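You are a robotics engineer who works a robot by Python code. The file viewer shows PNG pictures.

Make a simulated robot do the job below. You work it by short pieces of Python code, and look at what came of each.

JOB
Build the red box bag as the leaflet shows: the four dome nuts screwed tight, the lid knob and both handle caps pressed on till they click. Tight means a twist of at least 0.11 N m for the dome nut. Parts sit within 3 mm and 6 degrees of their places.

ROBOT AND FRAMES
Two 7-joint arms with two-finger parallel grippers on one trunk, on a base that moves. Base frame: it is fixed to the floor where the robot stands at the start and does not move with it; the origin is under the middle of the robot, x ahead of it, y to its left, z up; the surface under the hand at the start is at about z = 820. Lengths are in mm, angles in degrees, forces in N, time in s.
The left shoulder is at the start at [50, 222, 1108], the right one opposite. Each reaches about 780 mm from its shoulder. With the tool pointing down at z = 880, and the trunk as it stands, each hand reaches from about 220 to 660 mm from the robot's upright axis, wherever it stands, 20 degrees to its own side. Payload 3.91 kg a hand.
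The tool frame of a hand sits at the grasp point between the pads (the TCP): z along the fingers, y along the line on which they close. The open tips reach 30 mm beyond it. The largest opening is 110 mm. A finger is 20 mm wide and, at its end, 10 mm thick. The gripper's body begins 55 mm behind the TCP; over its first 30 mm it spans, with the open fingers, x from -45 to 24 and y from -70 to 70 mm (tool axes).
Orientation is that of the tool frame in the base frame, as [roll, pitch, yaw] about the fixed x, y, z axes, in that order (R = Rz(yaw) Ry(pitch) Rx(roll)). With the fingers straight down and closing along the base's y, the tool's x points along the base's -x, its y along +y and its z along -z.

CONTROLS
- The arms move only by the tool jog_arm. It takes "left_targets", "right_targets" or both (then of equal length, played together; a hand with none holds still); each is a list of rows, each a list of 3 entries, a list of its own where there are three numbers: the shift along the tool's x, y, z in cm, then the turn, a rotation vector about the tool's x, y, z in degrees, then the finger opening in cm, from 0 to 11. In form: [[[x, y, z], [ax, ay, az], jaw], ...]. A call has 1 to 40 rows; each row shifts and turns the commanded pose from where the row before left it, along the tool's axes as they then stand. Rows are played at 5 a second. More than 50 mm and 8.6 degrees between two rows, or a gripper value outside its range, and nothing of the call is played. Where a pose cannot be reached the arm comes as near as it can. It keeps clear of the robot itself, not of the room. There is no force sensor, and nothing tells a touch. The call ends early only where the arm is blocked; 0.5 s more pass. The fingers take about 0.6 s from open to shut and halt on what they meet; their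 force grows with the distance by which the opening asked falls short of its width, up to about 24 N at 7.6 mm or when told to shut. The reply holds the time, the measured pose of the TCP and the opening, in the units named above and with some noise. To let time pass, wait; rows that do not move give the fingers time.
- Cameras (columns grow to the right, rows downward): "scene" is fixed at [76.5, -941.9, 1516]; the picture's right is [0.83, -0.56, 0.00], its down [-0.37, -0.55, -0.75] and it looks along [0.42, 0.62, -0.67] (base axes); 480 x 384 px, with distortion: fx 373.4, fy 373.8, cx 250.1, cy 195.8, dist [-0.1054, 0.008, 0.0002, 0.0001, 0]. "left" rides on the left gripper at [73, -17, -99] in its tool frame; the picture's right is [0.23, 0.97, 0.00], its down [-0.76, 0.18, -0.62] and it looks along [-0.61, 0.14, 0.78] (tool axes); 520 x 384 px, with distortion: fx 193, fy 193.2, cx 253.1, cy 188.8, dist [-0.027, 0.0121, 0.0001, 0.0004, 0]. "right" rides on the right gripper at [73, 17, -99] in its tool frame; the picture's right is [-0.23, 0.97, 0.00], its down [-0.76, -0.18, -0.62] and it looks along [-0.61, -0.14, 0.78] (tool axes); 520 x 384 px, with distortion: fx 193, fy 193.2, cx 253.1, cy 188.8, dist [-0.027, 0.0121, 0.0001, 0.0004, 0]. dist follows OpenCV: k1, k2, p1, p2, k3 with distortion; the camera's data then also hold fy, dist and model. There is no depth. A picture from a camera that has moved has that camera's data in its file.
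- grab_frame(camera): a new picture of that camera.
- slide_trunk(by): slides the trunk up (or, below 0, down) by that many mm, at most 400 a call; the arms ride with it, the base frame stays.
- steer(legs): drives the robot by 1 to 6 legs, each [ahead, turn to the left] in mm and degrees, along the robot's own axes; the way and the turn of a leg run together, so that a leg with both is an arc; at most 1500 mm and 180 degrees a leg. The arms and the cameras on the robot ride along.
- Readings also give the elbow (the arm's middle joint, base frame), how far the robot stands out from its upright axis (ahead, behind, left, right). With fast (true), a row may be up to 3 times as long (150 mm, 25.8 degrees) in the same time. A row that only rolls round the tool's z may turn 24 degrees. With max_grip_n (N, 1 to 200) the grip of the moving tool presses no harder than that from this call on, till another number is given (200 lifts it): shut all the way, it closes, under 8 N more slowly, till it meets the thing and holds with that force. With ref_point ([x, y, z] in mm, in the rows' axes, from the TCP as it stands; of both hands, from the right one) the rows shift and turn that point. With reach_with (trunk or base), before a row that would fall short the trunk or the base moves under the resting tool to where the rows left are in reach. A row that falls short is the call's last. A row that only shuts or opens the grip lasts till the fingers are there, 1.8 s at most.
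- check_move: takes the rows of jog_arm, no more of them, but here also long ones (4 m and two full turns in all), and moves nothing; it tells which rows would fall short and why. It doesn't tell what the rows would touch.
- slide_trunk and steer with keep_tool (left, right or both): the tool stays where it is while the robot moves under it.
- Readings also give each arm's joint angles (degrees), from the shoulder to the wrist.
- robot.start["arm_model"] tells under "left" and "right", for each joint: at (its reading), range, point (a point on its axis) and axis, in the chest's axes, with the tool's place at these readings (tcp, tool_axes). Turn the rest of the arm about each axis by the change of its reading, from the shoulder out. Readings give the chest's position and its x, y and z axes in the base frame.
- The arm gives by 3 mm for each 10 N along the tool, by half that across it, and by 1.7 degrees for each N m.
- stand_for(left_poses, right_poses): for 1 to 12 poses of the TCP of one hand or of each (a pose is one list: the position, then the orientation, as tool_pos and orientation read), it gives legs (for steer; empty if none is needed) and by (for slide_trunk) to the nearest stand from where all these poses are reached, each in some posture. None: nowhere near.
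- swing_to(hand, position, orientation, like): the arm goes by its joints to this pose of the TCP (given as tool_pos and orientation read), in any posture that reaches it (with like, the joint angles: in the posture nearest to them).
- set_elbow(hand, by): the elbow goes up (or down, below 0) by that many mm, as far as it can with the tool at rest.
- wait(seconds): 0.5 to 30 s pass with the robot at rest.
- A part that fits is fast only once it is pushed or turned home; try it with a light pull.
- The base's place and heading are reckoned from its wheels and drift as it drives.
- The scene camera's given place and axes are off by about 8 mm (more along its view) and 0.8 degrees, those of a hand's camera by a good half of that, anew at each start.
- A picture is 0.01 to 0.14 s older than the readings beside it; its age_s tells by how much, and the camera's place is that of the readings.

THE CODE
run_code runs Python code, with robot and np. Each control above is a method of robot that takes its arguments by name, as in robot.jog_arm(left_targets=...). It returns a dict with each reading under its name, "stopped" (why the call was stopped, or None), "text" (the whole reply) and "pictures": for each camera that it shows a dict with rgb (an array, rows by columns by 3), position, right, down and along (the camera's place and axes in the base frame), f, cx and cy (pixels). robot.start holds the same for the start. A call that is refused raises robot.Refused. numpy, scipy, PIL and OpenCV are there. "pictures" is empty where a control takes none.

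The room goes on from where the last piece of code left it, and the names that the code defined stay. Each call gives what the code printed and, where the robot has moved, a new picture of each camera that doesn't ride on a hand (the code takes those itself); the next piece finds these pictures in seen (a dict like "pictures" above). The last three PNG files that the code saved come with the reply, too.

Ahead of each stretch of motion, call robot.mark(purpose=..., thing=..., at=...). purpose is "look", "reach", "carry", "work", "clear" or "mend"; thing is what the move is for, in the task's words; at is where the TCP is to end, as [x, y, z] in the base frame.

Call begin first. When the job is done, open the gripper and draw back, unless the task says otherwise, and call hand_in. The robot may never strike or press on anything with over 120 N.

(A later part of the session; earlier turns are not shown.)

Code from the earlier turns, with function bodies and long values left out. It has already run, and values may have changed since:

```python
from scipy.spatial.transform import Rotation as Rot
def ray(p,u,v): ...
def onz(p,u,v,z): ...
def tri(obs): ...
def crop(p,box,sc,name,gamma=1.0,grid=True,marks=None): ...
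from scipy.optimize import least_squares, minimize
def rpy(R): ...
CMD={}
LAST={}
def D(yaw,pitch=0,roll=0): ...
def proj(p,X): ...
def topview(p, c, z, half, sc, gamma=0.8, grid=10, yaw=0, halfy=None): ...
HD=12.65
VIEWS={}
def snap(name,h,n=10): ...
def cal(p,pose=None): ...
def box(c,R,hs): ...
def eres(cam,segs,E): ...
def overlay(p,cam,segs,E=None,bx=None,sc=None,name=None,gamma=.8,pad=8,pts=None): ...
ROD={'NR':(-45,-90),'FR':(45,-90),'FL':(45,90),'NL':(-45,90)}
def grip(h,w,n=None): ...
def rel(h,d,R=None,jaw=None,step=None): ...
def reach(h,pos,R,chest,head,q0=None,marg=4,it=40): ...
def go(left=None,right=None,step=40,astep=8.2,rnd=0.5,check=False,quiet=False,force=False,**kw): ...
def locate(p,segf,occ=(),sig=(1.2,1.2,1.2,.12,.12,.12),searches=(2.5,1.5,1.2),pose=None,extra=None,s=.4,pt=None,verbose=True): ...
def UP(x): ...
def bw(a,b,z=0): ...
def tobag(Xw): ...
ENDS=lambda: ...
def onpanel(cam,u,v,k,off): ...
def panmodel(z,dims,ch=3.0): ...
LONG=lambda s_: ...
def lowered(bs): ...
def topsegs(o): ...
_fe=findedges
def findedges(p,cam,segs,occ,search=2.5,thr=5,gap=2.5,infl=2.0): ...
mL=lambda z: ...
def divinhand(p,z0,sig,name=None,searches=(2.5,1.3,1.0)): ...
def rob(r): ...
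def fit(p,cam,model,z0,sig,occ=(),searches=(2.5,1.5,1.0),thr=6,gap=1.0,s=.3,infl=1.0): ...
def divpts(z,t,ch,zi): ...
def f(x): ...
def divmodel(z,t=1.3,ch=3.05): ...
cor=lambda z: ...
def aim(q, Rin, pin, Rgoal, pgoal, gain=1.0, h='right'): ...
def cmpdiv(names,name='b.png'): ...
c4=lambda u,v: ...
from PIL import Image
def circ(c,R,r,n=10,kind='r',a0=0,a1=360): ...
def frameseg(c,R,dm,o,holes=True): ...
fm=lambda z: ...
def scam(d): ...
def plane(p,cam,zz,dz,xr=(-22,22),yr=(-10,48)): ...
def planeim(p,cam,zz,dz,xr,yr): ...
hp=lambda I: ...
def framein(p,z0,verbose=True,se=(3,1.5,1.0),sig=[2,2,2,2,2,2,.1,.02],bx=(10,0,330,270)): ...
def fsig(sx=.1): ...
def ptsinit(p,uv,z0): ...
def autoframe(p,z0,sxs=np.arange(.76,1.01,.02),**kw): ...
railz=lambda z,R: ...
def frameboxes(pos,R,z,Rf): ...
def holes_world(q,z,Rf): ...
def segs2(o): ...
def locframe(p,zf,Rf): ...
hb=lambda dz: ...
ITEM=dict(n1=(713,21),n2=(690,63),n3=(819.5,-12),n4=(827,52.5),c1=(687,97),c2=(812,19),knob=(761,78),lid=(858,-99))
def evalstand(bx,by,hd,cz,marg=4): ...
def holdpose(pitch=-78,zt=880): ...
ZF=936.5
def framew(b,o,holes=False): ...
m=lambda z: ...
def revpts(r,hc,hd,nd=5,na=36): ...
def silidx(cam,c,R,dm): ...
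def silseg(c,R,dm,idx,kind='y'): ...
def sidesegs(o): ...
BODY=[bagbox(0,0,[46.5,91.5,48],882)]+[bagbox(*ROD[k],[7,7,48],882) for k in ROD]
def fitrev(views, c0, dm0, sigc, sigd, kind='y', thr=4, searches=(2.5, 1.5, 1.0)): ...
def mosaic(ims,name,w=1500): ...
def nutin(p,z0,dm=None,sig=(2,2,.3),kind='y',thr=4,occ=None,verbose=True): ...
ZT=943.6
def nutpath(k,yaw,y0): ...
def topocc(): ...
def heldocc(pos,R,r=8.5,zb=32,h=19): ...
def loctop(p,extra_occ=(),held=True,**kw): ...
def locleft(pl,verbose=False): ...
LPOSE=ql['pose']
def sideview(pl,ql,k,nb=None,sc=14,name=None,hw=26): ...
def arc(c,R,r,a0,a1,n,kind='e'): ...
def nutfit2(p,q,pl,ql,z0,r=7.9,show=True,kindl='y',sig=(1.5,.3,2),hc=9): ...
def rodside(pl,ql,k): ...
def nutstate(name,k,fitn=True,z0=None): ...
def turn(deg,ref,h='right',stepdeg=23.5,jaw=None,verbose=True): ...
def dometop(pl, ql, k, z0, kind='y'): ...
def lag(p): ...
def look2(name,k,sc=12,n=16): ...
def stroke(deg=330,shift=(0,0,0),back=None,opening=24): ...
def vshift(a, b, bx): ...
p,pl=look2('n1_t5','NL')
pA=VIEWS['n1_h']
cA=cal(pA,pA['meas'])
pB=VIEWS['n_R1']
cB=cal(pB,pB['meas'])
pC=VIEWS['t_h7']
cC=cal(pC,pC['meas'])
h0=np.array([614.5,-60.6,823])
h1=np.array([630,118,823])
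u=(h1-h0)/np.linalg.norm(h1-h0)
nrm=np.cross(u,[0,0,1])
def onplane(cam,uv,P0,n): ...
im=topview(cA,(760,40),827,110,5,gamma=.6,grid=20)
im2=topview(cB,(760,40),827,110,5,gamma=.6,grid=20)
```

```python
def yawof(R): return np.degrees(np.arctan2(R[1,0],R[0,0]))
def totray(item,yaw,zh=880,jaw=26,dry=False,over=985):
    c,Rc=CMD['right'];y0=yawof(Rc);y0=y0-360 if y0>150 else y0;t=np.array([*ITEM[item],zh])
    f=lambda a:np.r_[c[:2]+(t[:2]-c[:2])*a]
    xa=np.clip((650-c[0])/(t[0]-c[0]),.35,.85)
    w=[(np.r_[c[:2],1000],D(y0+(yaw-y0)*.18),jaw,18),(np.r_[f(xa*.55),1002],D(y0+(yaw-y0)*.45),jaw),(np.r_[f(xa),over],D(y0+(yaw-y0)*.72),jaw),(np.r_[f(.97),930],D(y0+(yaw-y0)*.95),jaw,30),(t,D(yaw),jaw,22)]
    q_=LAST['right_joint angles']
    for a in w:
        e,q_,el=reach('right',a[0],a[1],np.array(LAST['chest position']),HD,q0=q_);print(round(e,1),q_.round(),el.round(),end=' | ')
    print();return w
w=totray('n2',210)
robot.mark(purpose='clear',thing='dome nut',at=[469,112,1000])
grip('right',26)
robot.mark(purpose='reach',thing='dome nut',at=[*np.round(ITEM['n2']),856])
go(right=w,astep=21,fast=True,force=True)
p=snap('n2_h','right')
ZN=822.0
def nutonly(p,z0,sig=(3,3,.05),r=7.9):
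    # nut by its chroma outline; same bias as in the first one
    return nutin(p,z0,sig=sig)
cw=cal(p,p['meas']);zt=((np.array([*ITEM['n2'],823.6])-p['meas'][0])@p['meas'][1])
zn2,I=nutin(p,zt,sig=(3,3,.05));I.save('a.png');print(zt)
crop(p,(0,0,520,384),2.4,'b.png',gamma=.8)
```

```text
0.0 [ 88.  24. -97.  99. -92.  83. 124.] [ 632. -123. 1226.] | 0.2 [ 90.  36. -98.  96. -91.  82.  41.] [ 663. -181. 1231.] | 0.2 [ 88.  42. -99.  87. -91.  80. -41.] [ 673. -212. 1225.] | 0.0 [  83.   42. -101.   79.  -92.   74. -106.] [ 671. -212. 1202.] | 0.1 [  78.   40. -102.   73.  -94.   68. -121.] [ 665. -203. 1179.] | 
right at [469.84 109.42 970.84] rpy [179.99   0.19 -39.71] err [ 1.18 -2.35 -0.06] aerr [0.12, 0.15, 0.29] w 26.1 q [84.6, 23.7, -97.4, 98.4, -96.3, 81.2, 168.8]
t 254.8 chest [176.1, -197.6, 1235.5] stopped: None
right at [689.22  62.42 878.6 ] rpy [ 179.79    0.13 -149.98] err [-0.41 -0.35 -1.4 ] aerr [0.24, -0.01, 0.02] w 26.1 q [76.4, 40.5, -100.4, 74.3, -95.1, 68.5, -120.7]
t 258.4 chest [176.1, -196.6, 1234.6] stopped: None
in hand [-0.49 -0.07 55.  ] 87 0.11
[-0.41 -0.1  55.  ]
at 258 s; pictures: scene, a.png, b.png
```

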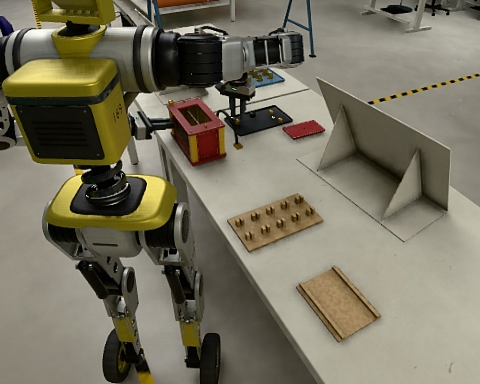

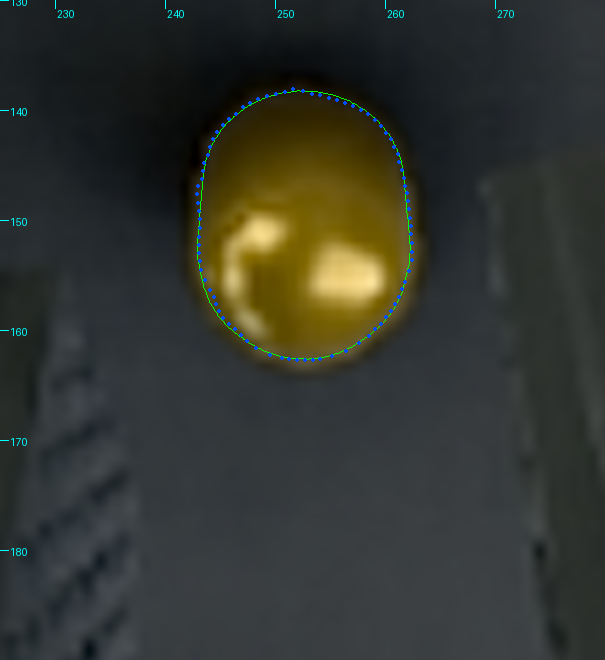

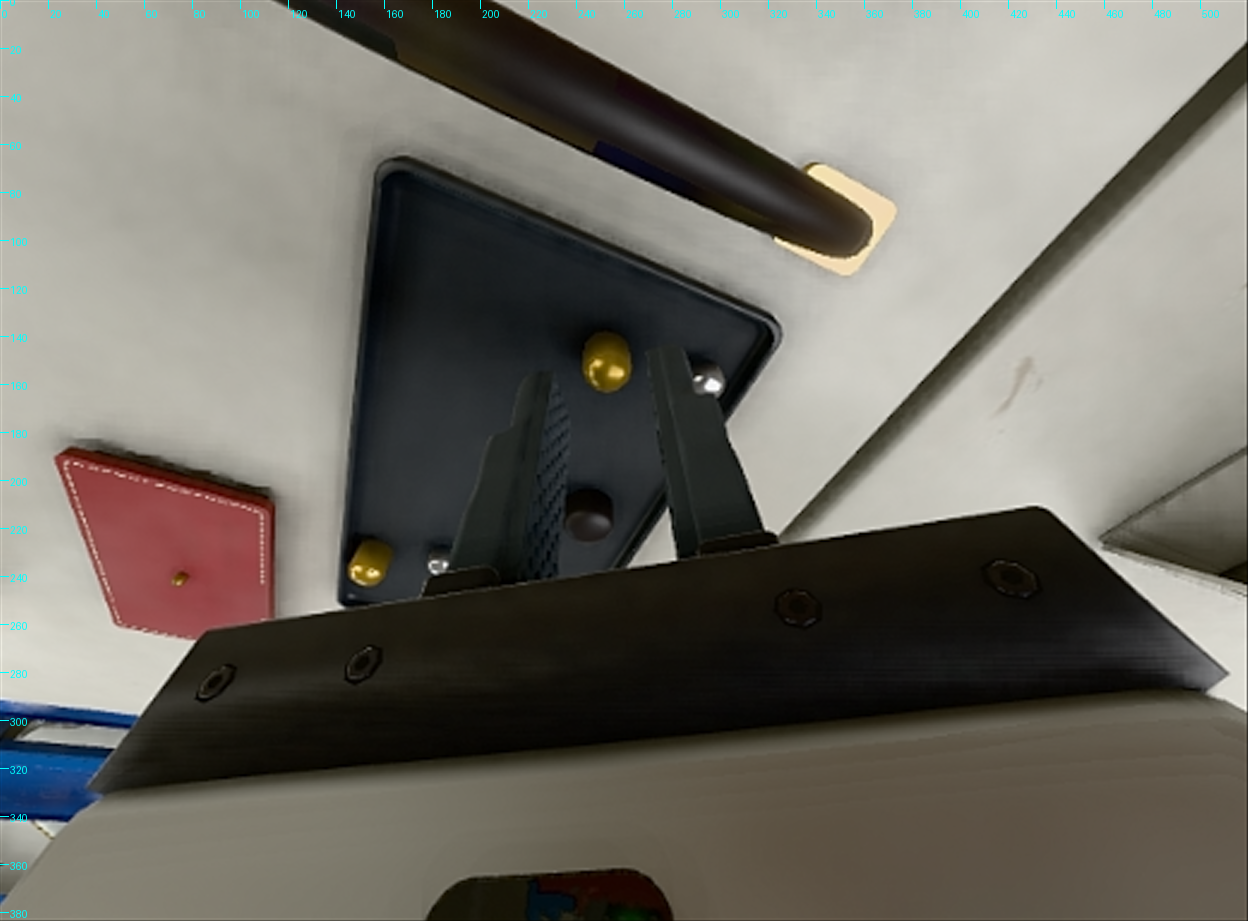

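```python
def picknut(zn2,ztcp=856,off=.8,name='n2'):
    pc_,Rc=CMD['right'];d=Rc@[(zn2[0]-off)*.8,zn2[1]*.8,0];t=np.r_[pc_[:2]+d[:2],ztcp]
    go(right=[(np.r_[t[:2],ztcp+12],None,None),(t,None,None)],step=9,rnd=0)
    grip('right',0)
    p=snap(name+'_s','right');z,I=nutin(p,[.5,0,p['meas'][0][2]-823.6],sig=(2,2,.05));return z,I
z,I=picknut(zn2,856.5)
pl=snap('n_L7','left',20);ql=locleft(pl,True)
def seat(pl,ql,k,z0=937.0,r=7.9):
    def ml(z):
        c=bw(ROD[k][0],ROD[k][1]+z[1],z[0]);d=ql['position']-c;a=np.degrees(np.arctan2(d[1],d[0]));S_=arc(c,np.eye(3),z[2],a-75,a+75,14,'e')
        for s_ in (-1,1):
            v=z[2]*np.array([np.cos(np.radians(a+s_*86)),np.sin(np.radians(a+s_*86)),0]);S_.append((c+v+[0,0,1.5],c+v+[0,0,10],'e'))
        return S_
    z,E,st=fit(pl,ql,ml,[z0,0,r],[1.5,1,.5],searches=(2.5,1.5,1));print('seat',k,z.round(2),st)
    u=proj(ql,[bw(*ROD[k],ZF+8)])[0]
    return overlay(pl,ql,ml(z)+arc(bw(ROD[k][0],ROD[k][1]+z[1],ZF),np.eye(3),z[2],0,360,24),E,(int(u[0]-28),int(u[1]-30),int(u[0]+28),int(u[1]+30)),12,None,gamma=.7)
mosaic([seat(pl,ql,'NL'),crop(pl,(252,20,308,80),12,None,.7),I],'a.png')
```

```text
right at [689.74  62.44 856.15] rpy [ 179.67    0.11 -150.1 ] err [-0.81 -0.8  -0.35] aerr [0.34, 0.07, -0.1] w 26.1 q [73.9, 38.7, -100.7, 70.9, -95.6, 66.0, -121.8]
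t 259.5 chest [176.1, -196.6, 1234.6] stopped: None
right at [689.76  62.34 856.06] rpy [ 179.67    0.12 -150.1 ] err [-0.79 -0.89 -0.44] aerr [0.34, 0.06, -0.1] w 14.8 q [73.9, 38.7, -100.7, 70.9, -95.6, 66.0, -121.8]
t 260.0 chest [176.1, -196.6, 1234.6] stopped: None
in hand [-0.21 -0.47 32.43] 45 0.5
loc left pose-cmd [-1.2   2.45 -0.31] [ 0.11  0.05 -0.09] n 578 med 0.14 bias 0.27 sd [0.15 0.05 0.06 0.02 0.02 0.05 0.03]
seat NL [936.36   0.37   7.61] (57, 0.21)
at 260 s; pictures: scene, a.png
```

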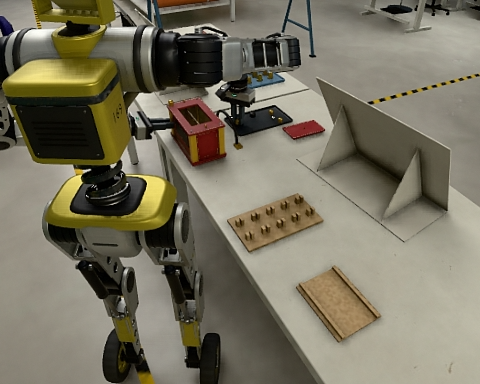

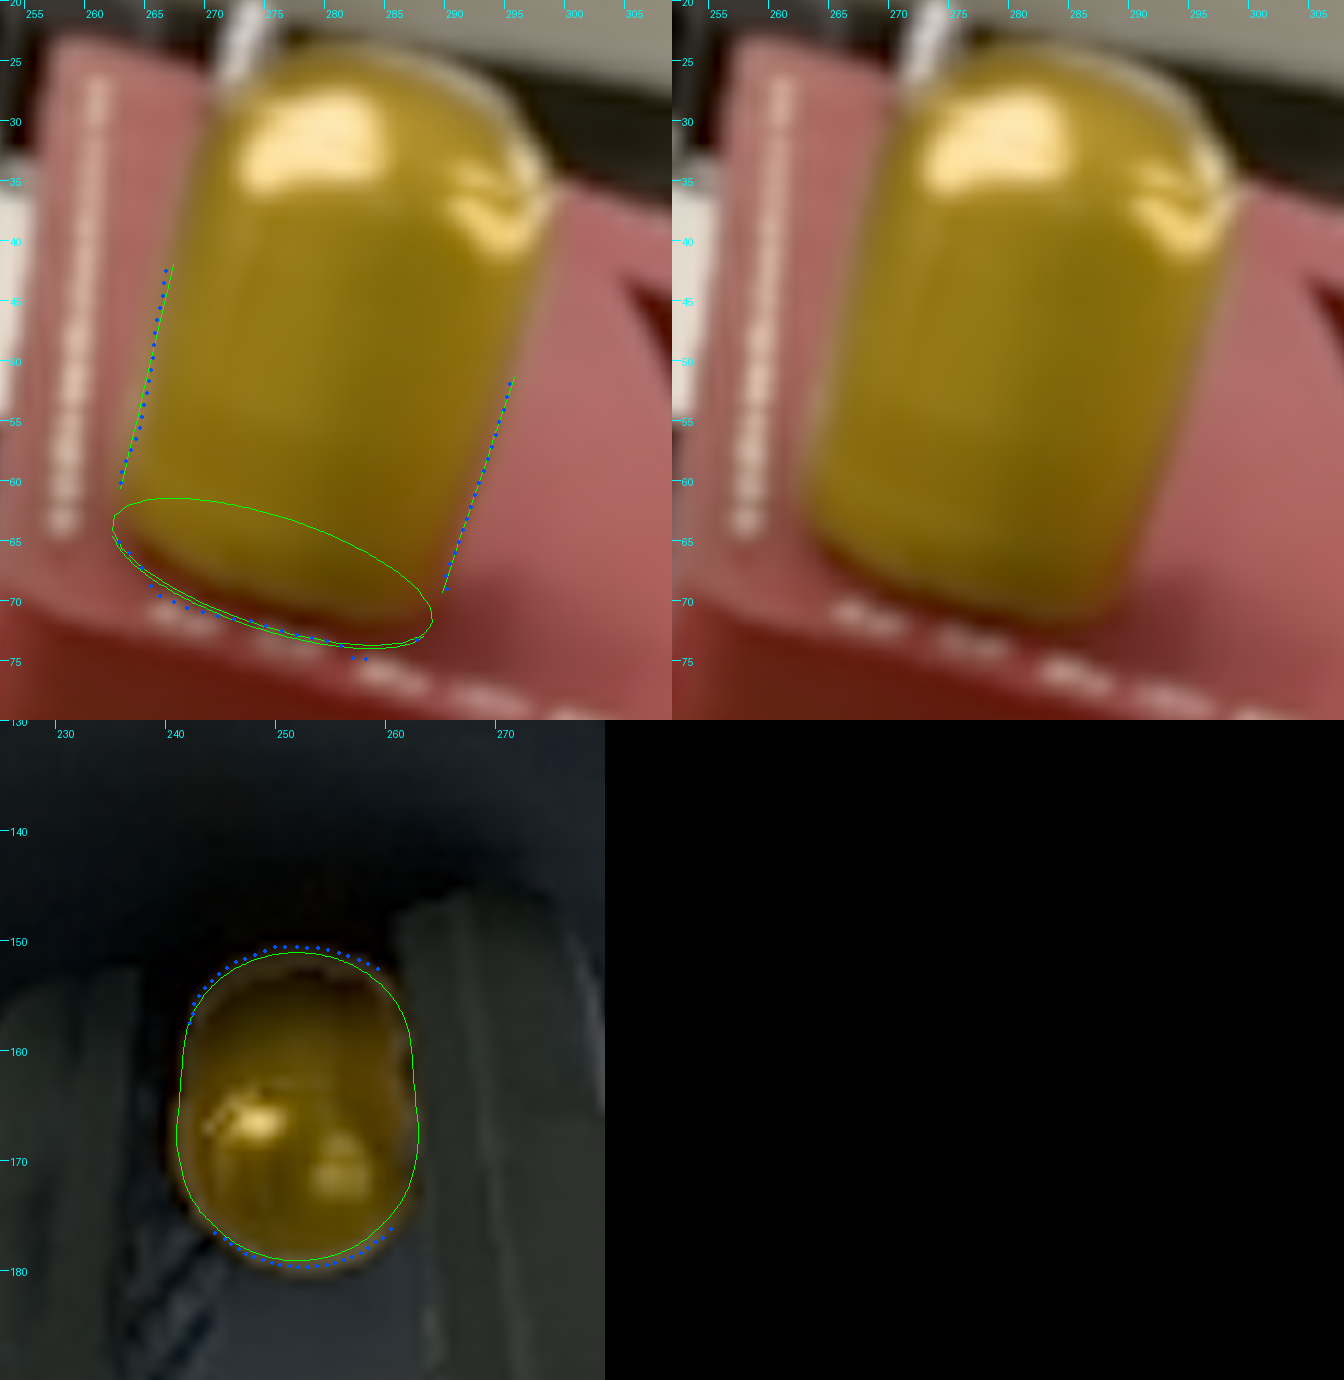

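```python
def chk(pts):
    pos,R=CMD['right'];rows=[]
    for P_,Rn in pts:
        rows.append([(R.T@(np.array(P_)-pos)/10).tolist(),np.degrees(Rot.from_matrix(R.T@Rn).as_rotvec()).tolist(),0]);pos,R=np.array(P_,float),Rn
    print(robot.check_move(right_targets=rows)['text'])
chk([((690,63,990),D(230)),(bw(*ROD['NR'],998),D(300)),(bw(*ROD['NR'],970),D(310))])
chk([((690,63,900),D(210)),((*ITEM['n4'],880),D(200)),((*ITEM['n4'],856),D(200))])
chk([((690,63,900),D(210)),((*ITEM['n3'],880),D(85)),((*ITEM['n3'],856),D(85))])
chk([((690,63,900),D(210)),((858,-99,880),D(173)),((858,-99,853),D(173))])
```

```text
every row is in reach
every row is in reach
every row is in reach
every row is in reach
at 260 s; pictures: scene
```

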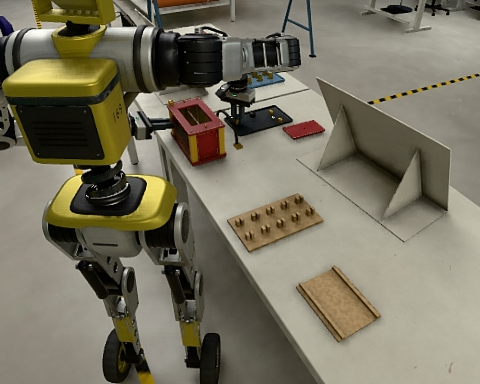

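```python
def nutpath(k,yaw,y0,zin=34.5,gap=20):
    c=CMD['right'][0];t=bw(*ROD[k],ZT+gap+zin)
    xa=np.clip((c[0]-665)/(c[0]-t[0]),.1,.6)
    a=np.r_[c[:2],c[2]+40];b=np.r_[c[:2]+(t[:2]-c[:2])*xa,975];d=np.r_[c[:2]+(t[:2]-c[:2])*(xa+(1-xa)*.6),1006]
    w=[(a,D(y0),None,25),(b,D(y0+(yaw-y0)*.3),None),(d,D(y0+(yaw-y0)*.75),None),(t,D(yaw),None,20)]
    q_=LAST['right_joint angles']
    for a in w:
        e,q_,el=reach('right',a[0],a[1],np.array(LAST['chest position']),HD,q0=q_);print(round(e,1),q_.round(),end=' | ')
    print();return w
path=nutpath('FR',284,210)
robot.mark(purpose='carry',thing='dome nut',at=bw(*ROD['FR'],972).round(0).tolist())
go(right=path)
def nuthover(name,k,zin):
    p=snap(name,'right',14);q=loctop(p);pos,R=q['pose']
    gb=[box(pos+R@[0,s_*(p['w']/2+5.5),0],R,[10.2,5.3,30.2]) for s_ in (-1,1)];z=np.array([-1.2,-.3,zin]);z0=z.copy()
    mr=lambda z:arc(pos+R@z,R,7.9,-45,60,8)
    for se in (3,2,1.2):
        Er=_fe(p,q,mr(z),gb,se,5,.7,.3);z=least_squares(lambda z:np.r_[rob(eres(q,mr(z),Er)/.3),(z-z0)/[1.5,.2,.02]],z).x
    print('nut in hand',z.round(2),len(Er),'bottom in bag',tobag(pos+R@z).round(2))
    rods=[(bw(*ROD[k],ZF),bw(*ROD[k],ZT),'e')]
    return p,q,z,[overlay(p,q,mr(z)+rods,Er,(232,130,274,184),16,None,gamma=.8),overlay(p,q,q['sg'],q['E'],(60,0,460,240),2,None,gamma=.8)]
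p,q,zn,ims=nuthover('n2_h2','FR',34.3);mosaic(ims,'a.png')
```

```text
0.0 [  78.   41. -100.   75.  -94.   71. -121.] | 0.0 [  87.   49.  -99.   92.  -92.   79. -135.] | 0.3 [  91.   60.  -99.  119.  -93.   82. -153.] | 0.0 [  90.   64. -101.  133.  -98.   82. -161.] | 
right at [541.3  -76.91 998.14] rpy [-179.92    0.01  -75.72] err [ 0.25 -1.44  0.04] aerr [0.03, -0.07, 0.28] w 14.8 q [90.2, 64.6, -101.5, 134.0, -97.9, 81.7, -160.8]
t 263.3 chest [175.9, -196.8, 1235.0] stopped: None
loc right pose-cmd [ 0.62 -1.76  1.58] [ 0.05 -0.08  0.28] n 75 med 0.05 bias 0.05 sd [0.19 0.19 0.3  0.1  0.1  0.09 0.06]
nut in hand [-1.21 -0.32 34.3 ] 24 bottom in bag [[ 45.72 -90.42 965.38]]
at 263 s; pictures: scene, a.png
```

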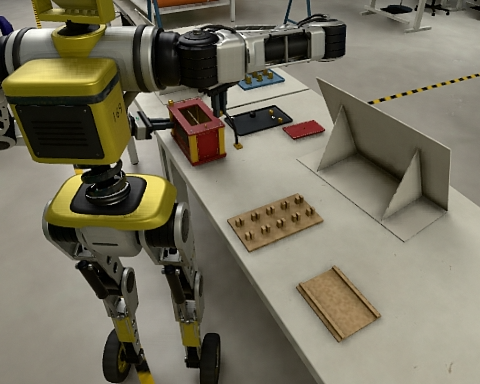

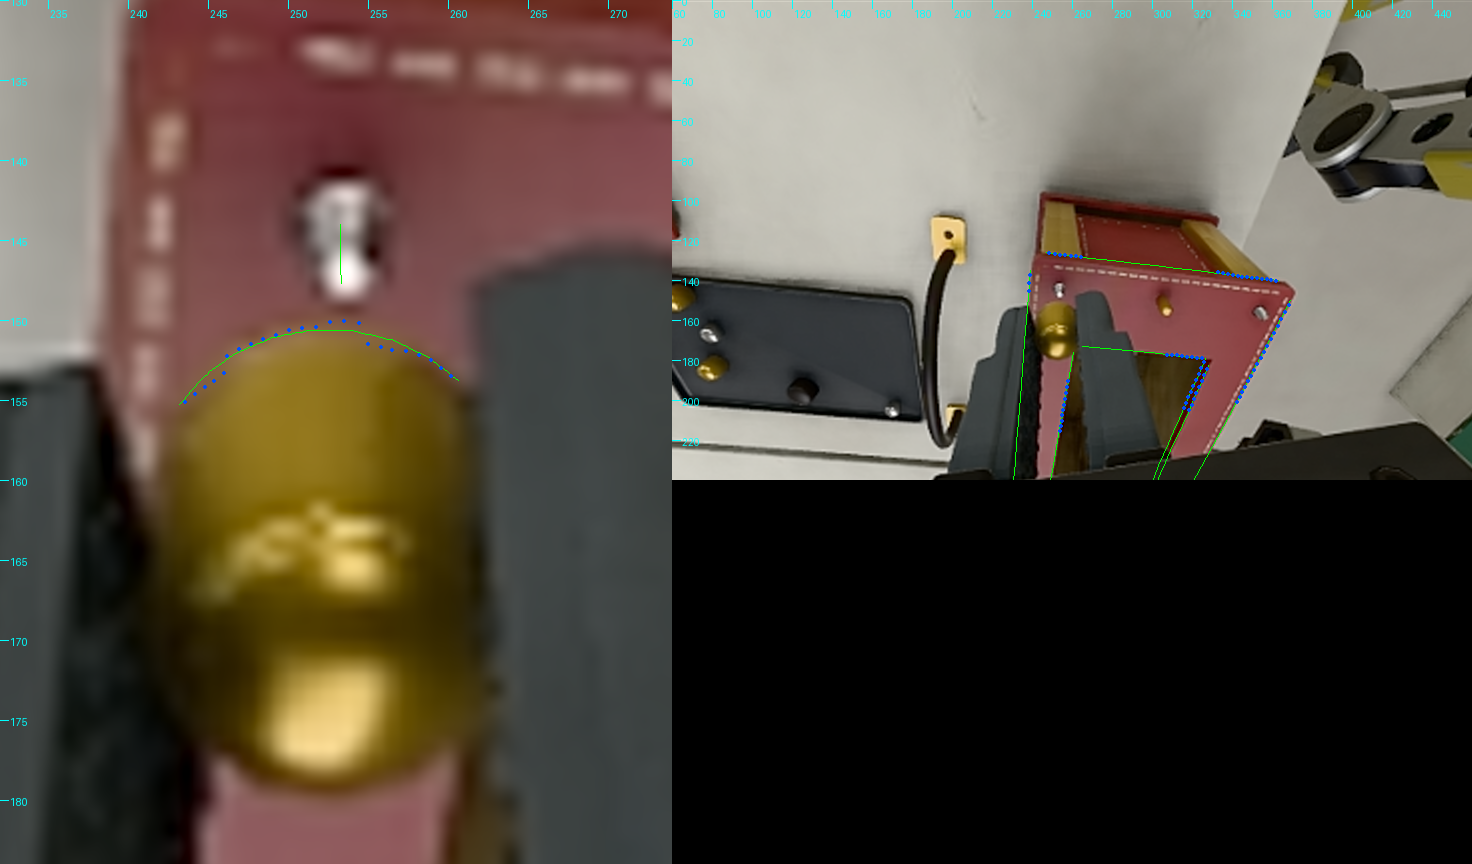

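```python
def nutdown(q,zn,k,zb,gain=.7,step=8):
    pos,R=q['pose'];e=bw(*ROD[k],zb)-(pos+R@zn);e[:2]*=gain
    go(right=[rel('right',np.r_[e[:2],e[2]*.5]),rel('right',e)],step=step,rnd=0)
def nutchk(name,k):
    p=snap(name,'right',14);q=loctop(p);pos,R=q['pose'];print('bottom in bag',tobag(pos+R@zn).round(2),'cmd z',(p['cmd'][0]+p['cmd'][1]@zn)[2].round(2))
    pl=snap(name+'L','left',14);ql=locleft(pl)
    return p,q,pl,ql,[sideview(pl,ql,k,pos+R@zn,sc=12),sideview(pl,ql,k,sc=12),overlay(p,q,q['sg'],q['E'],(160,60,420,240),3,None,gamma=.8)]
nutdown(q,zn,'FR',ZT+2.3)
p,q,pl,ql,ims=nutchk('n2_h3','FR');mosaic(ims,'a.png')
```

```text
right at [540.8  -77.14 978.42] rpy [180.     0.01 -75.83] err [ 0.23 -2.01 -0.2 ] aerr [0.01, 0.01, 0.17] w 14.8 q [87.2, 63.8, -103.1, 132.9, -101.7, 79.4, -160.3]
t 264.3 chest [175.9, -196.8, 1235.0] stopped: None
loc right pose-cmd [ 0.75 -1.31  0.09] [0.02 0.   0.25] n 56 med 0.06 bias 0.03 sd [0.2  0.18 0.3  0.1  0.1  0.1  0.07]
bottom in bag [[ 45.26 -89.69 944.41]] cmd z 944.32
at 264 s; pictures: scene, a.png
```

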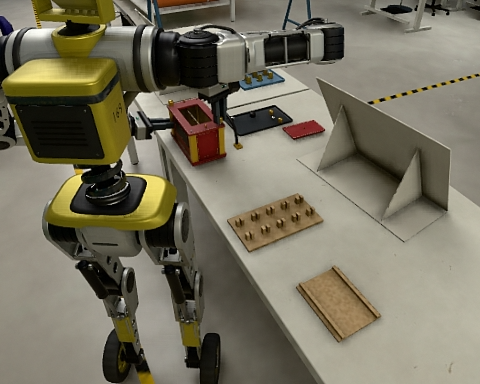

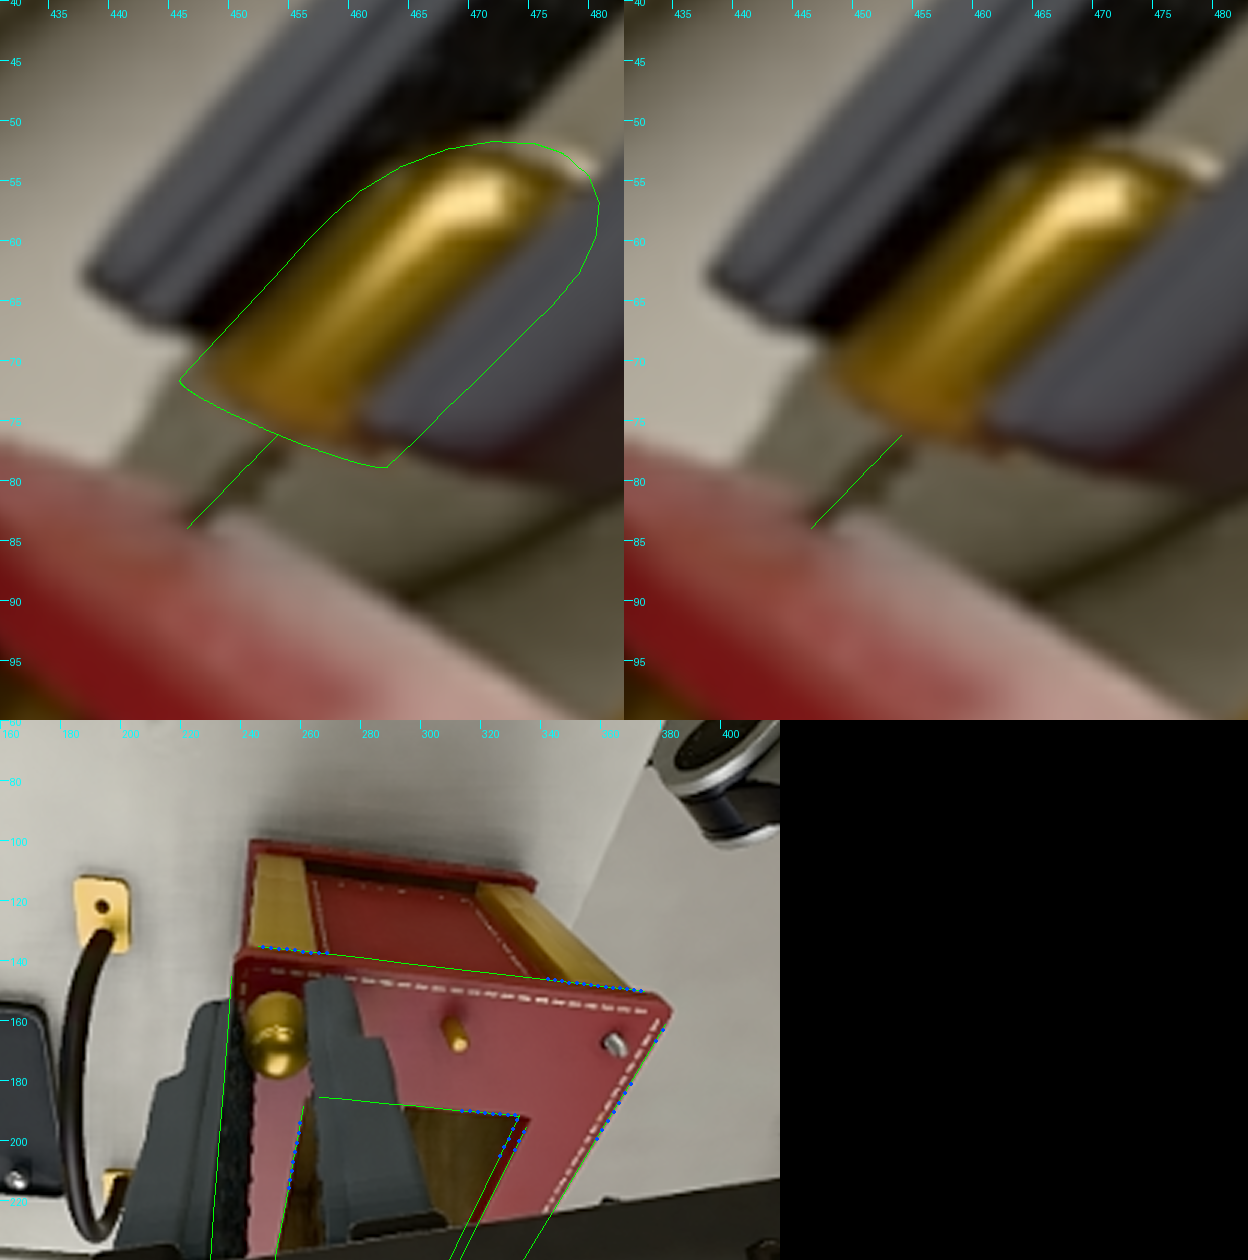

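```python
go(right=[rel('right',[0,0,-7.3])],step=2,rnd=0)
p,q,pl,ql,ims=nutchk('n2_h4','FR');zb=(q['pose'][0]+q['pose'][1]@zn)[2]
assert 937.8<zb<940.2,zb
robot.mark(purpose='work',thing='dome nut',at=bw(*ROD['FR'],970).round(0).tolist())
turn(326,(-.3,0))
p,pl=look2('n2_t1','FR');q=loctop(p)
turn(4,None,stepdeg=1.0)
p,pl=look2('n2_t1b','FR');q=loctop(p)
mosaic([sideview(VIEWS[v],ql,'FR',sc=9) for v in ('n2_h4L','n2_t1L','n2_t1bL')]+[crop(p,(160,60,420,240),4,None,.8)],'a.png')
```

```text
right at [541.08 -76.47 972.74] rpy [-179.85    0.08  -75.79] err [ 0.5  -1.34  1.42] aerr [0.11, -0.13, 0.21] w 14.8 q [86.5, 63.6, -103.5, 132.6, -102.7, 78.9, -160.1]
t 265.3 chest [175.9, -197.0, 1235.0] stopped: None
loc right pose-cmd [ 0.01 -1.43  1.88] [ 0.07 -0.1   0.  ] n 50 med 0.06 bias 0.03 sd [0.25 0.23 0.37 0.1  0.1  0.1  0.08]
bottom in bag [[ 44.59 -89.84 938.9 ]] cmd z 937.02
right at [541.64 -76.04 971.96] rpy [179.88  -0.   -42.04] err [ 0.91 -1.    0.64] aerr [-0.09, 0.08, -0.04] w 14.7 q [73.6, 64.3, -89.0, 132.5, -104.5, 84.8, 164.4]
t 268.5 chest [176.8, -197.0, 1234.2] stopped: None
n2_t1 (array([-0.09,  0.08, -0.04]), array([ 0.91, -1.  ,  0.64])) left [436.23 112.87 881.45]
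loc right pose-cmd [ 0.48 -1.12  0.3 ] [-0.06  0.02 -0.05] n 36 med 0.14 bias -0.18 sd [0.41 0.47 0.89 0.1  0.1  0.11 0.19]
right at [541.2  -76.21 972.81] rpy [179.95  -0.06 -45.71] err [ 0.48 -1.17  1.49] aerr [-0.08, -0.01, 0.29] w 14.7 q [73.3, 64.3, -88.6, 132.6, -104.5, 84.9, 168.2]
t 269.6 chest [176.9, -196.9, 1234.2] stopped: None
n2_t1b (array([-0.08, -0.01,  0.29]), array([ 0.48, -1.17,  1.49])) left [436.3  112.9  881.54]
loc right pose-cmd [ 0.4  -1.23  0.73] [-0.11 -0.01  0.36] n 33 med 0.15 bias -0.05 sd [0.37 0.48 0.89 0.1  0.1  0.1  0.18]
at 270 s; pictures: scene, a.png
```

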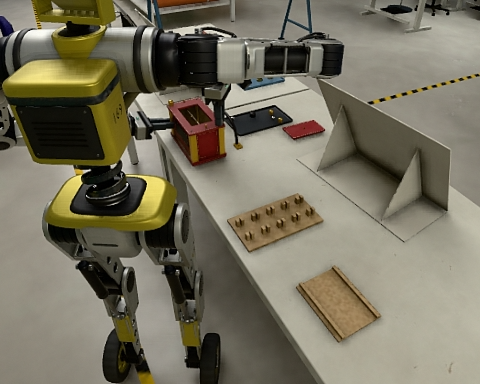

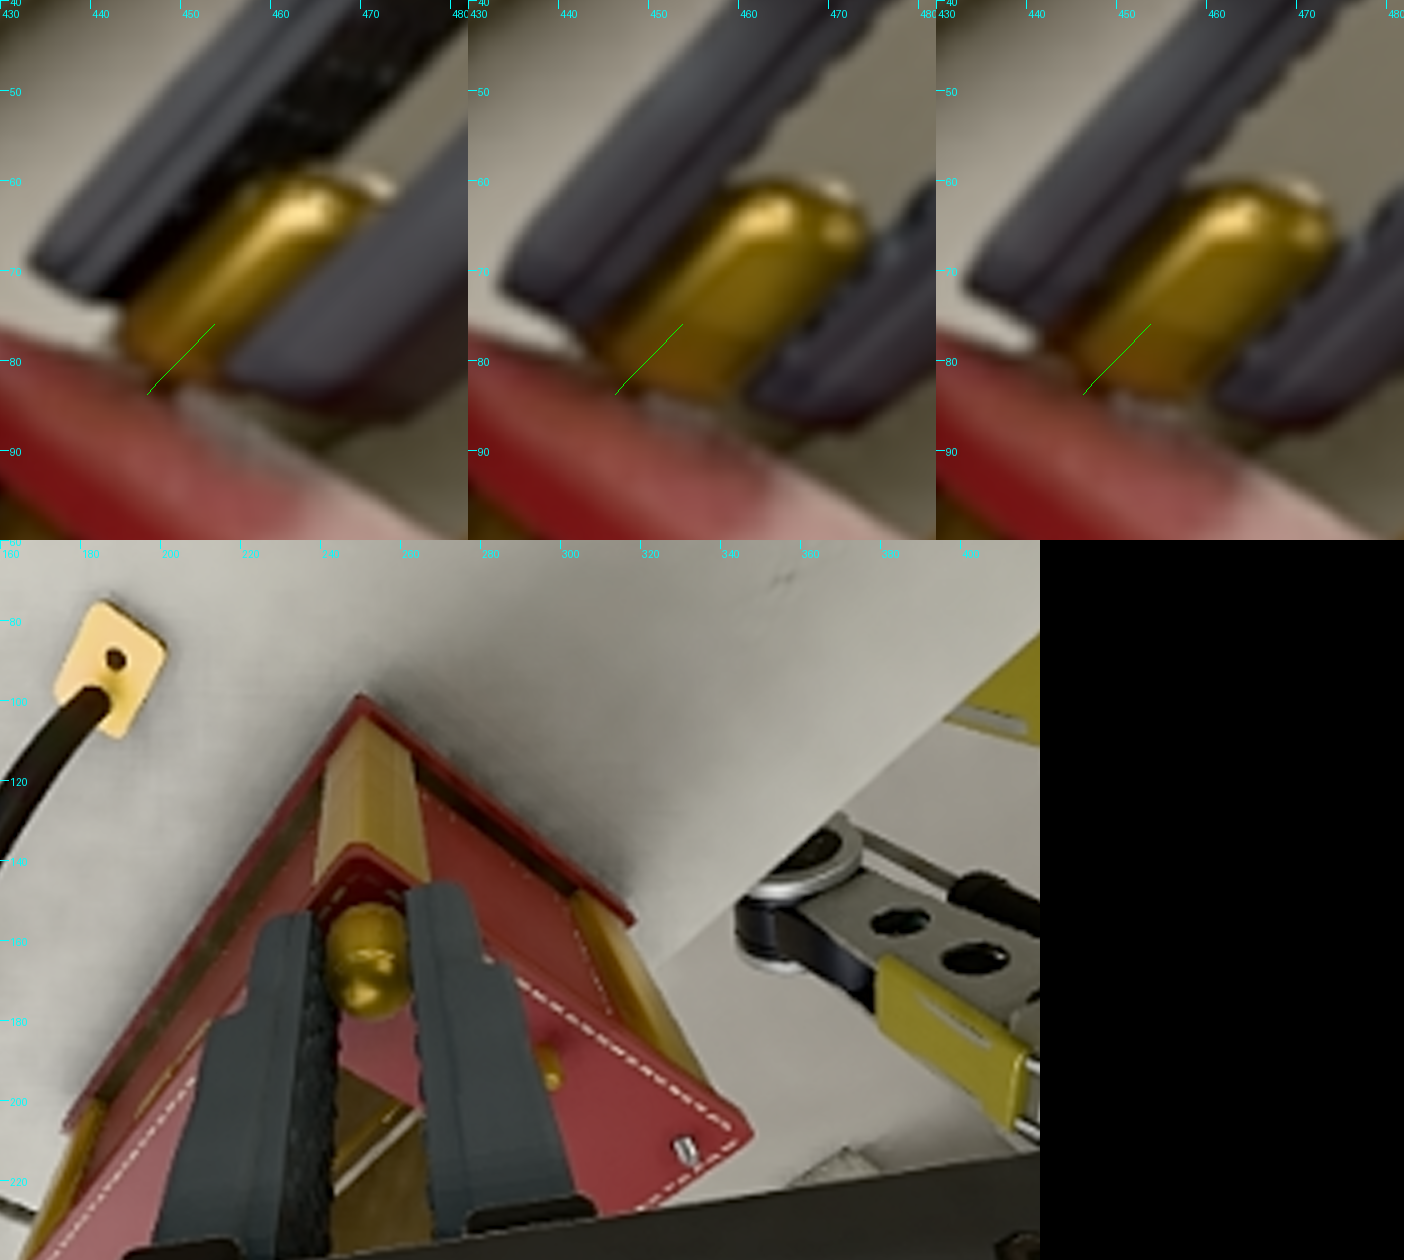

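```python
print(LAST['right_elbow'])
def adv(a,b,ql,k,zt=937.3,ref=None):
    # sinking of the nut between two left pictures, mm, against the frame beside it
    u=proj(ql,[bw(*ROD[k],zt+15.5)])[0];v=proj(ql,[bw(*ROD[k],zt+14.5)])[0]-u
    r=np.linalg.norm(proj(ql,[bw(ROD[k][0],ROD[k][1]+4.5,zt+15)])[0]-proj(ql,[bw(*ROD[k],zt+15)])[0]);r=max(r,4.5)
    d=vshift(a,b,(u[0]-r,u[1]-r*1.2,u[0]+r,u[1]+r*.8))[:2]
    uf=proj(ql,[bw(34,ROD[k][1]*62/90,ZF)])[0];df=vshift(a,b,(uf[0]-14,uf[1]-10,uf[0]+14,uf[1]+10))[:2]
    print('nut shift',d,'frame shift',df,'sank mm',((d-df)@v/(v@v)).round(2),'by v only',((d-df)[1]/v[1]).round(2))
stroke(332,shift=(.2,-.4,.5))
p,pl=look2('n2_t2','FR');adv(VIEWS['n2_t1bL'],pl,ql,'FR',938);print(LAST['right_elbow'])
mosaic([sideview(VIEWS[v],ql,'FR',sc=12) for v in ('n2_t1bL','n2_t2L')],'a.png')
```

```text
[675.6, -328.4, 1194.4]
right at [542.43 -76.96 971.82] rpy [179.98  -0.14 -45.89] err [ 1.5  -1.52 -0.  ] aerr [-0.12, -0.08, 0.11] w 14.7 q [74.6, 64.4, -90.0, 132.7, -104.3, 84.6, 168.5]
t 277.1 chest [176.7, -196.8, 1233.8] stopped: None
n2_t2 (array([-0.12, -0.08,  0.11]), array([ 1.5 , -1.52, -0.  ])) left [436.46 112.88 881.57]
nut shift [-0.08  0.83] frame shift [ 0.3 -0. ] sank mm 0.5 by v only 0.67
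[679.5, -330.8, 1195.0]
at 277 s; pictures: scene, a.png
```

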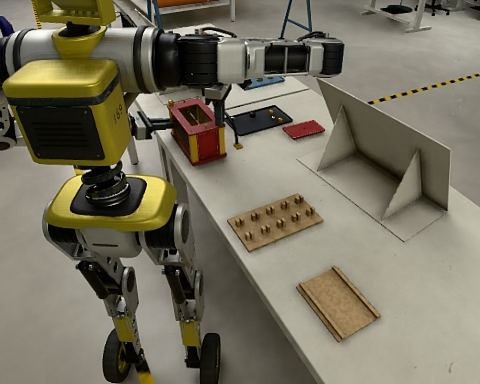

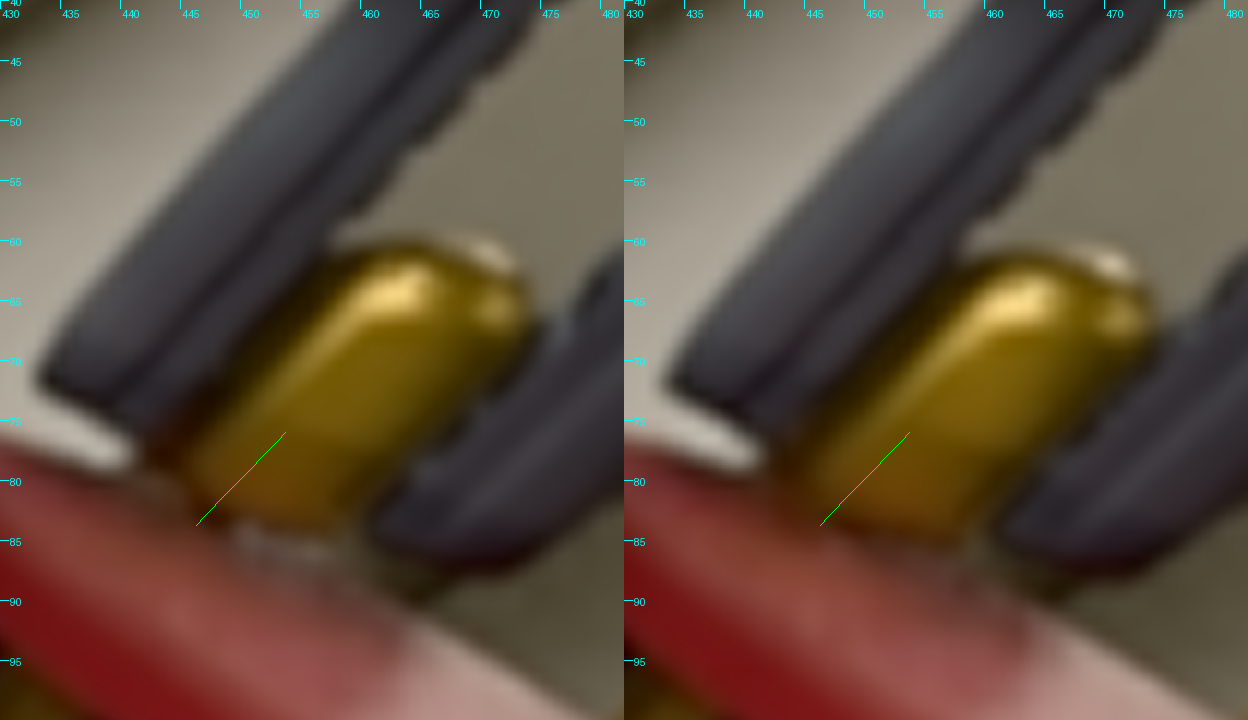

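```python
stroke(332,shift=(.3,-.3,-.5))
p,pl=look2('n2_t3','FR');adv(VIEWS['n2_t2L'],pl,ql,'FR',937.5);print(LAST['right_elbow'])
mosaic([sideview(VIEWS[v],ql,'FR',sc=12) for v in ('n2_t2L','n2_t3L')],'a.png')
print(vshift(VIEWS['n2_t2'],p,(244,156,260,176)),vshift(VIEWS['n2_t2'],p,(300,180,350,225)))
```

```text
right at [542.59 -77.43 972.08] rpy [-180.     -0.17  -45.8 ] err [ 1.37 -1.69  0.76] aerr [-0.12, -0.12, 0.2] w 14.9 q [75.5, 64.5, -90.4, 132.9, -103.9, 84.5, 168.4]
t 284.6 chest [176.4, -196.8, 1232.2] stopped: None
n2_t3 (array([-0.12, -0.12,  0.2 ]), array([ 1.37, -1.69,  0.76])) left [436.37 112.86 881.58]
nut shift [-1.26  0.95] frame shift [-0.6   0.06] sank mm 0.64 by v only 0.73
[676.6, -328.1, 1195.2]
[-0.06 -0.48  0.98] [0.1  0.27 1.01]
at 285 s; pictures: scene, a.png
```

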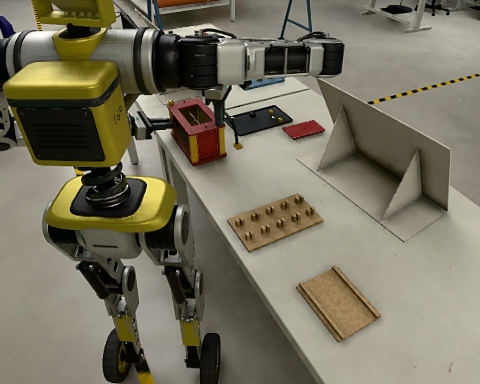

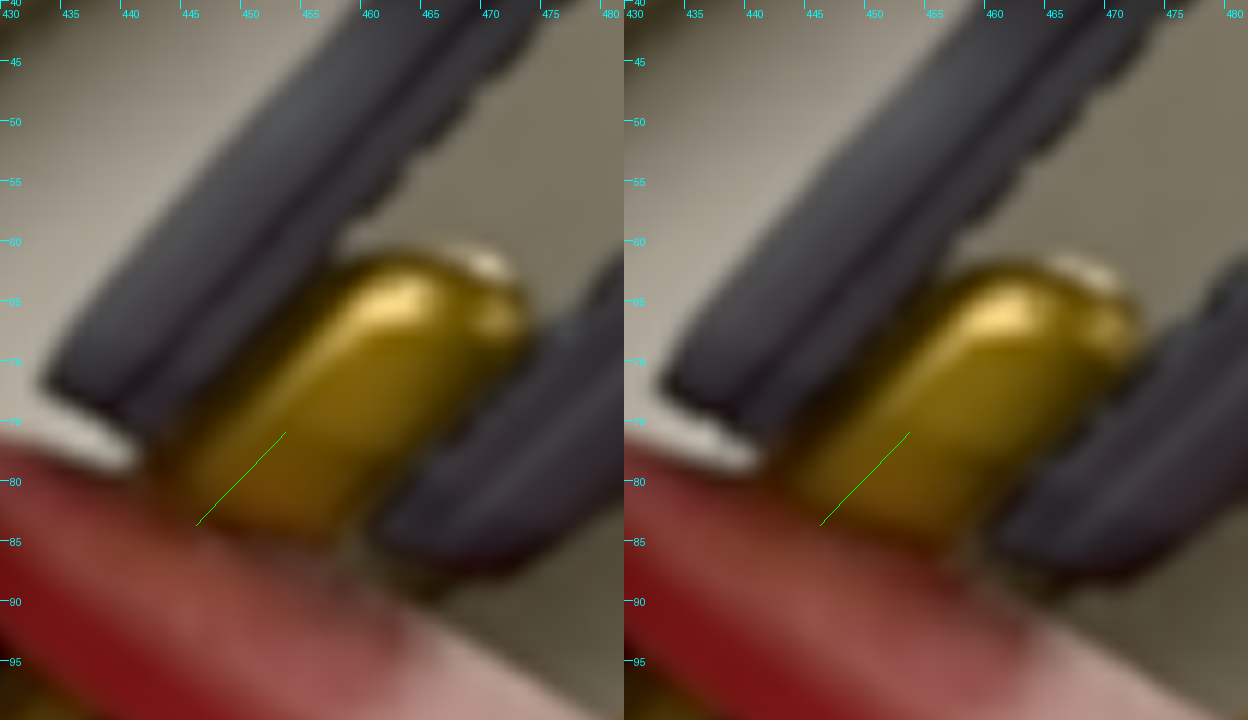

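```python
stroke(332,shift=(0,0,-.6))
p,pl=look2('n2_t4','FR');adv(VIEWS['n2_t3L'],pl,ql,'FR',937);print(LAST['right_elbow'])
mosaic([sideview(VIEWS[v],ql,'FR',sc=12) for v in ('n2_t3L','n2_t4L')],'a.png')
print(vshift(VIEWS['n2_t3'],p,(244,156,260,176)),vshift(VIEWS['n2_t3'],p,(300,180,350,225)))
```

```text
right at [542.41 -77.03 970.86] rpy [-179.85   -0.07  -45.93] err [ 1.18 -1.29  0.14] aerr [0.05, -0.15, 0.07] w 14.5 q [73.8, 64.5, -89.1, 132.6, -104.6, 84.7, 168.3]
t 292.0 chest [176.4, -197.2, 1232.2] stopped: None
n2_t4 (array([ 0.05, -0.15,  0.07]), array([ 1.18, -1.29,  0.14])) left [433.13 112.56 882.05]
nut shift [-2.66  0.31] frame shift [-2.12 -0.57] sank mm 0.59 by v only 0.72
[679.7, -328.9, 1193.5]
[-0.31 -1.42  0.94] [ 1.1  -0.82  0.97]
at 292 s; pictures: scene, a.png
```

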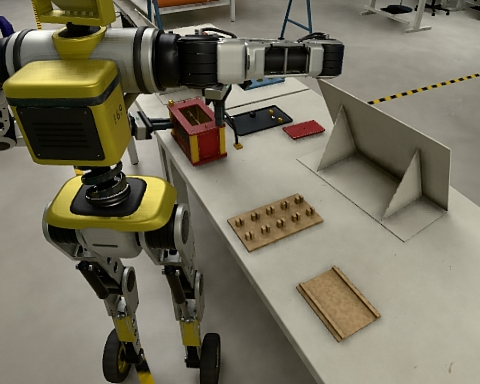

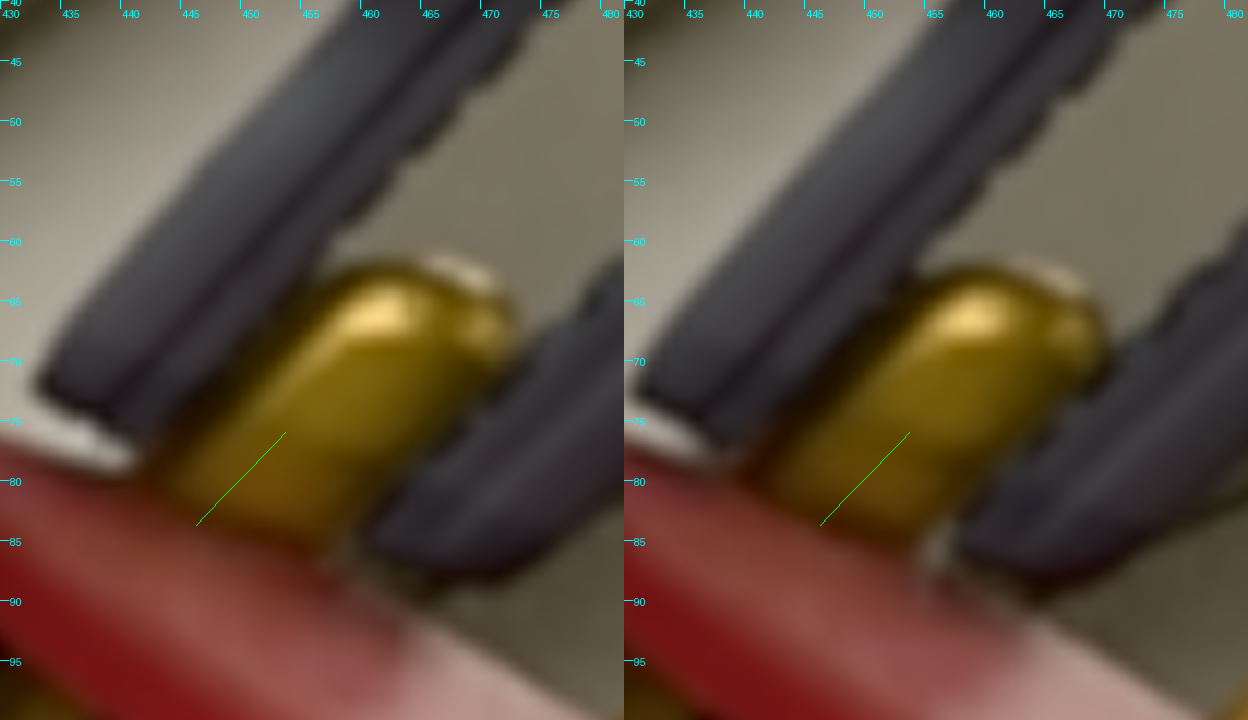

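```python
print(LAST['text'])
for v in ('n2_t2L','n2_t3L','n2_t4L'):
    a=VIEWS[v];qq=locate(a,sidesegs,[(c,R,h-2.0) for c,R,h in BODY]+topocc(),sig=(2,2,2,.5,.5,.8),searches=(5,3,1.2),pose=LPOSE,verbose=True);pos,R=qq['pose']
    print(v,a['meas'][0].round(2),rpy(a['meas'][1]).round(2),a['read'][0],a['w'],tobag(pos+R@[10,0,30]).round(2))
for v in ('n2_t2','n2_t3','n2_t4'): qq=loctop(VIEWS[v])
mosaic([crop(VIEWS[v],(200,0,520,240),2.3,None,.8) for v in ('n2_t3L','n2_t4L')]+[crop(VIEWS[v],(160,60,420,240),2.8,None,.8) for v in ('n2_t3','n2_t4')],'a.png')
```

```text
clock: 292.0
left_tool_pos: [435.2, 112.2, 879.9]
left_orientation: [179.8, -77.9, -5.3]
left_gripper_width: 17.3
left_joint angles: [22.2, 33.0, -67.0, 98.1, -162.3, 0.3, 16.2]
left_elbow: [-28.9, 147.5, 996.6]
right_tool_pos: [541.7, -76.9, 970.4]
right_orientation: [-179.9, -0.1, -46.0]
right_gripper_width: 14.5
right_joint angles: [73.8, 64.5, -89.1, 132.6, -104.6, 84.7, 168.3]
right_elbow: [679.7, -328.9, 1193.5]
right joints allow a turn about the tool's z of: [0.0, -340.0]
trunk travel left (down, up): [-475.0, 7.0]
robot x, y, heading: [175.7, -196.6, 53.7]
stands out: [435.0, 293.0, 439.0, 540.0]
chest position: [176.4, -197.2, 1232.2]
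chest axes: [[0.5938, 0.8046, -0.0002], [-0.8046, 0.5938, 0.0], [0.0001, 0.0002, 1.0]]
loc left pose-cmd [-1.35  2.51 -0.32] [ 0.16  0.04 -0.07] n 568 med 0.14 bias 0.24 sd [0.15 0.05 0.06 0.02 0.02 0.05 0.03]
n2_t2L [436.46 112.88 881.57] [-179.66  -78.06   -5.81] [435.3 112.5 879.9] 17.3 [[-49.1   90.32 884.23]]
loc left pose-cmd [-1.55  2.55 -0.28] [ 0.13  0.04 -0.07] n 572 med 0.17 bias 0.25 sd [0.16 0.05 0.06 0.02 0.02 0.05 0.03]
n2_t3L [436.37 112.86 881.58] [-179.74  -78.06   -5.73] [435.2 112.5 879.9] 17.3 [[-49.3   90.35 884.26]]
loc left pose-cmd [-1.86  2.84 -0.18] [ 0.09  0.05 -0.49] n 564 med 0.15 bias 0.27 sd [0.16 0.05 0.06 0.02 0.02 0.05 0.03]
n2_t4L [433.13 112.56 882.05] [179.72 -77.95  -5.3 ] [435.2 112.2 879.9] 17.3 [[-49.64  90.37 884.37]]
loc right pose-cmd [ 0.87 -1.67  0.3 ] [-0.1  -0.09  0.21] n 31 med 0.15 bias 0.01 sd [0.36 0.47 0.86 0.1  0.1  0.11 0.18]
loc right pose-cmd [ 0.4  -1.39  0.73] [-0.06 -0.13  0.38] n 28 med 0.16 bias 0.13 sd [0.39 0.48 0.85 0.1  0.1  0.14 0.17]
loc right pose-cmd [-0.16 -0.59  0.33] [ 0.02 -0.14 -0.22] n 23 med 0.13 bias 0.05 sd [0.41 0.51 0.92 0.1  0.1  0.14 0.19]
at 292 s; pictures: a.png
```

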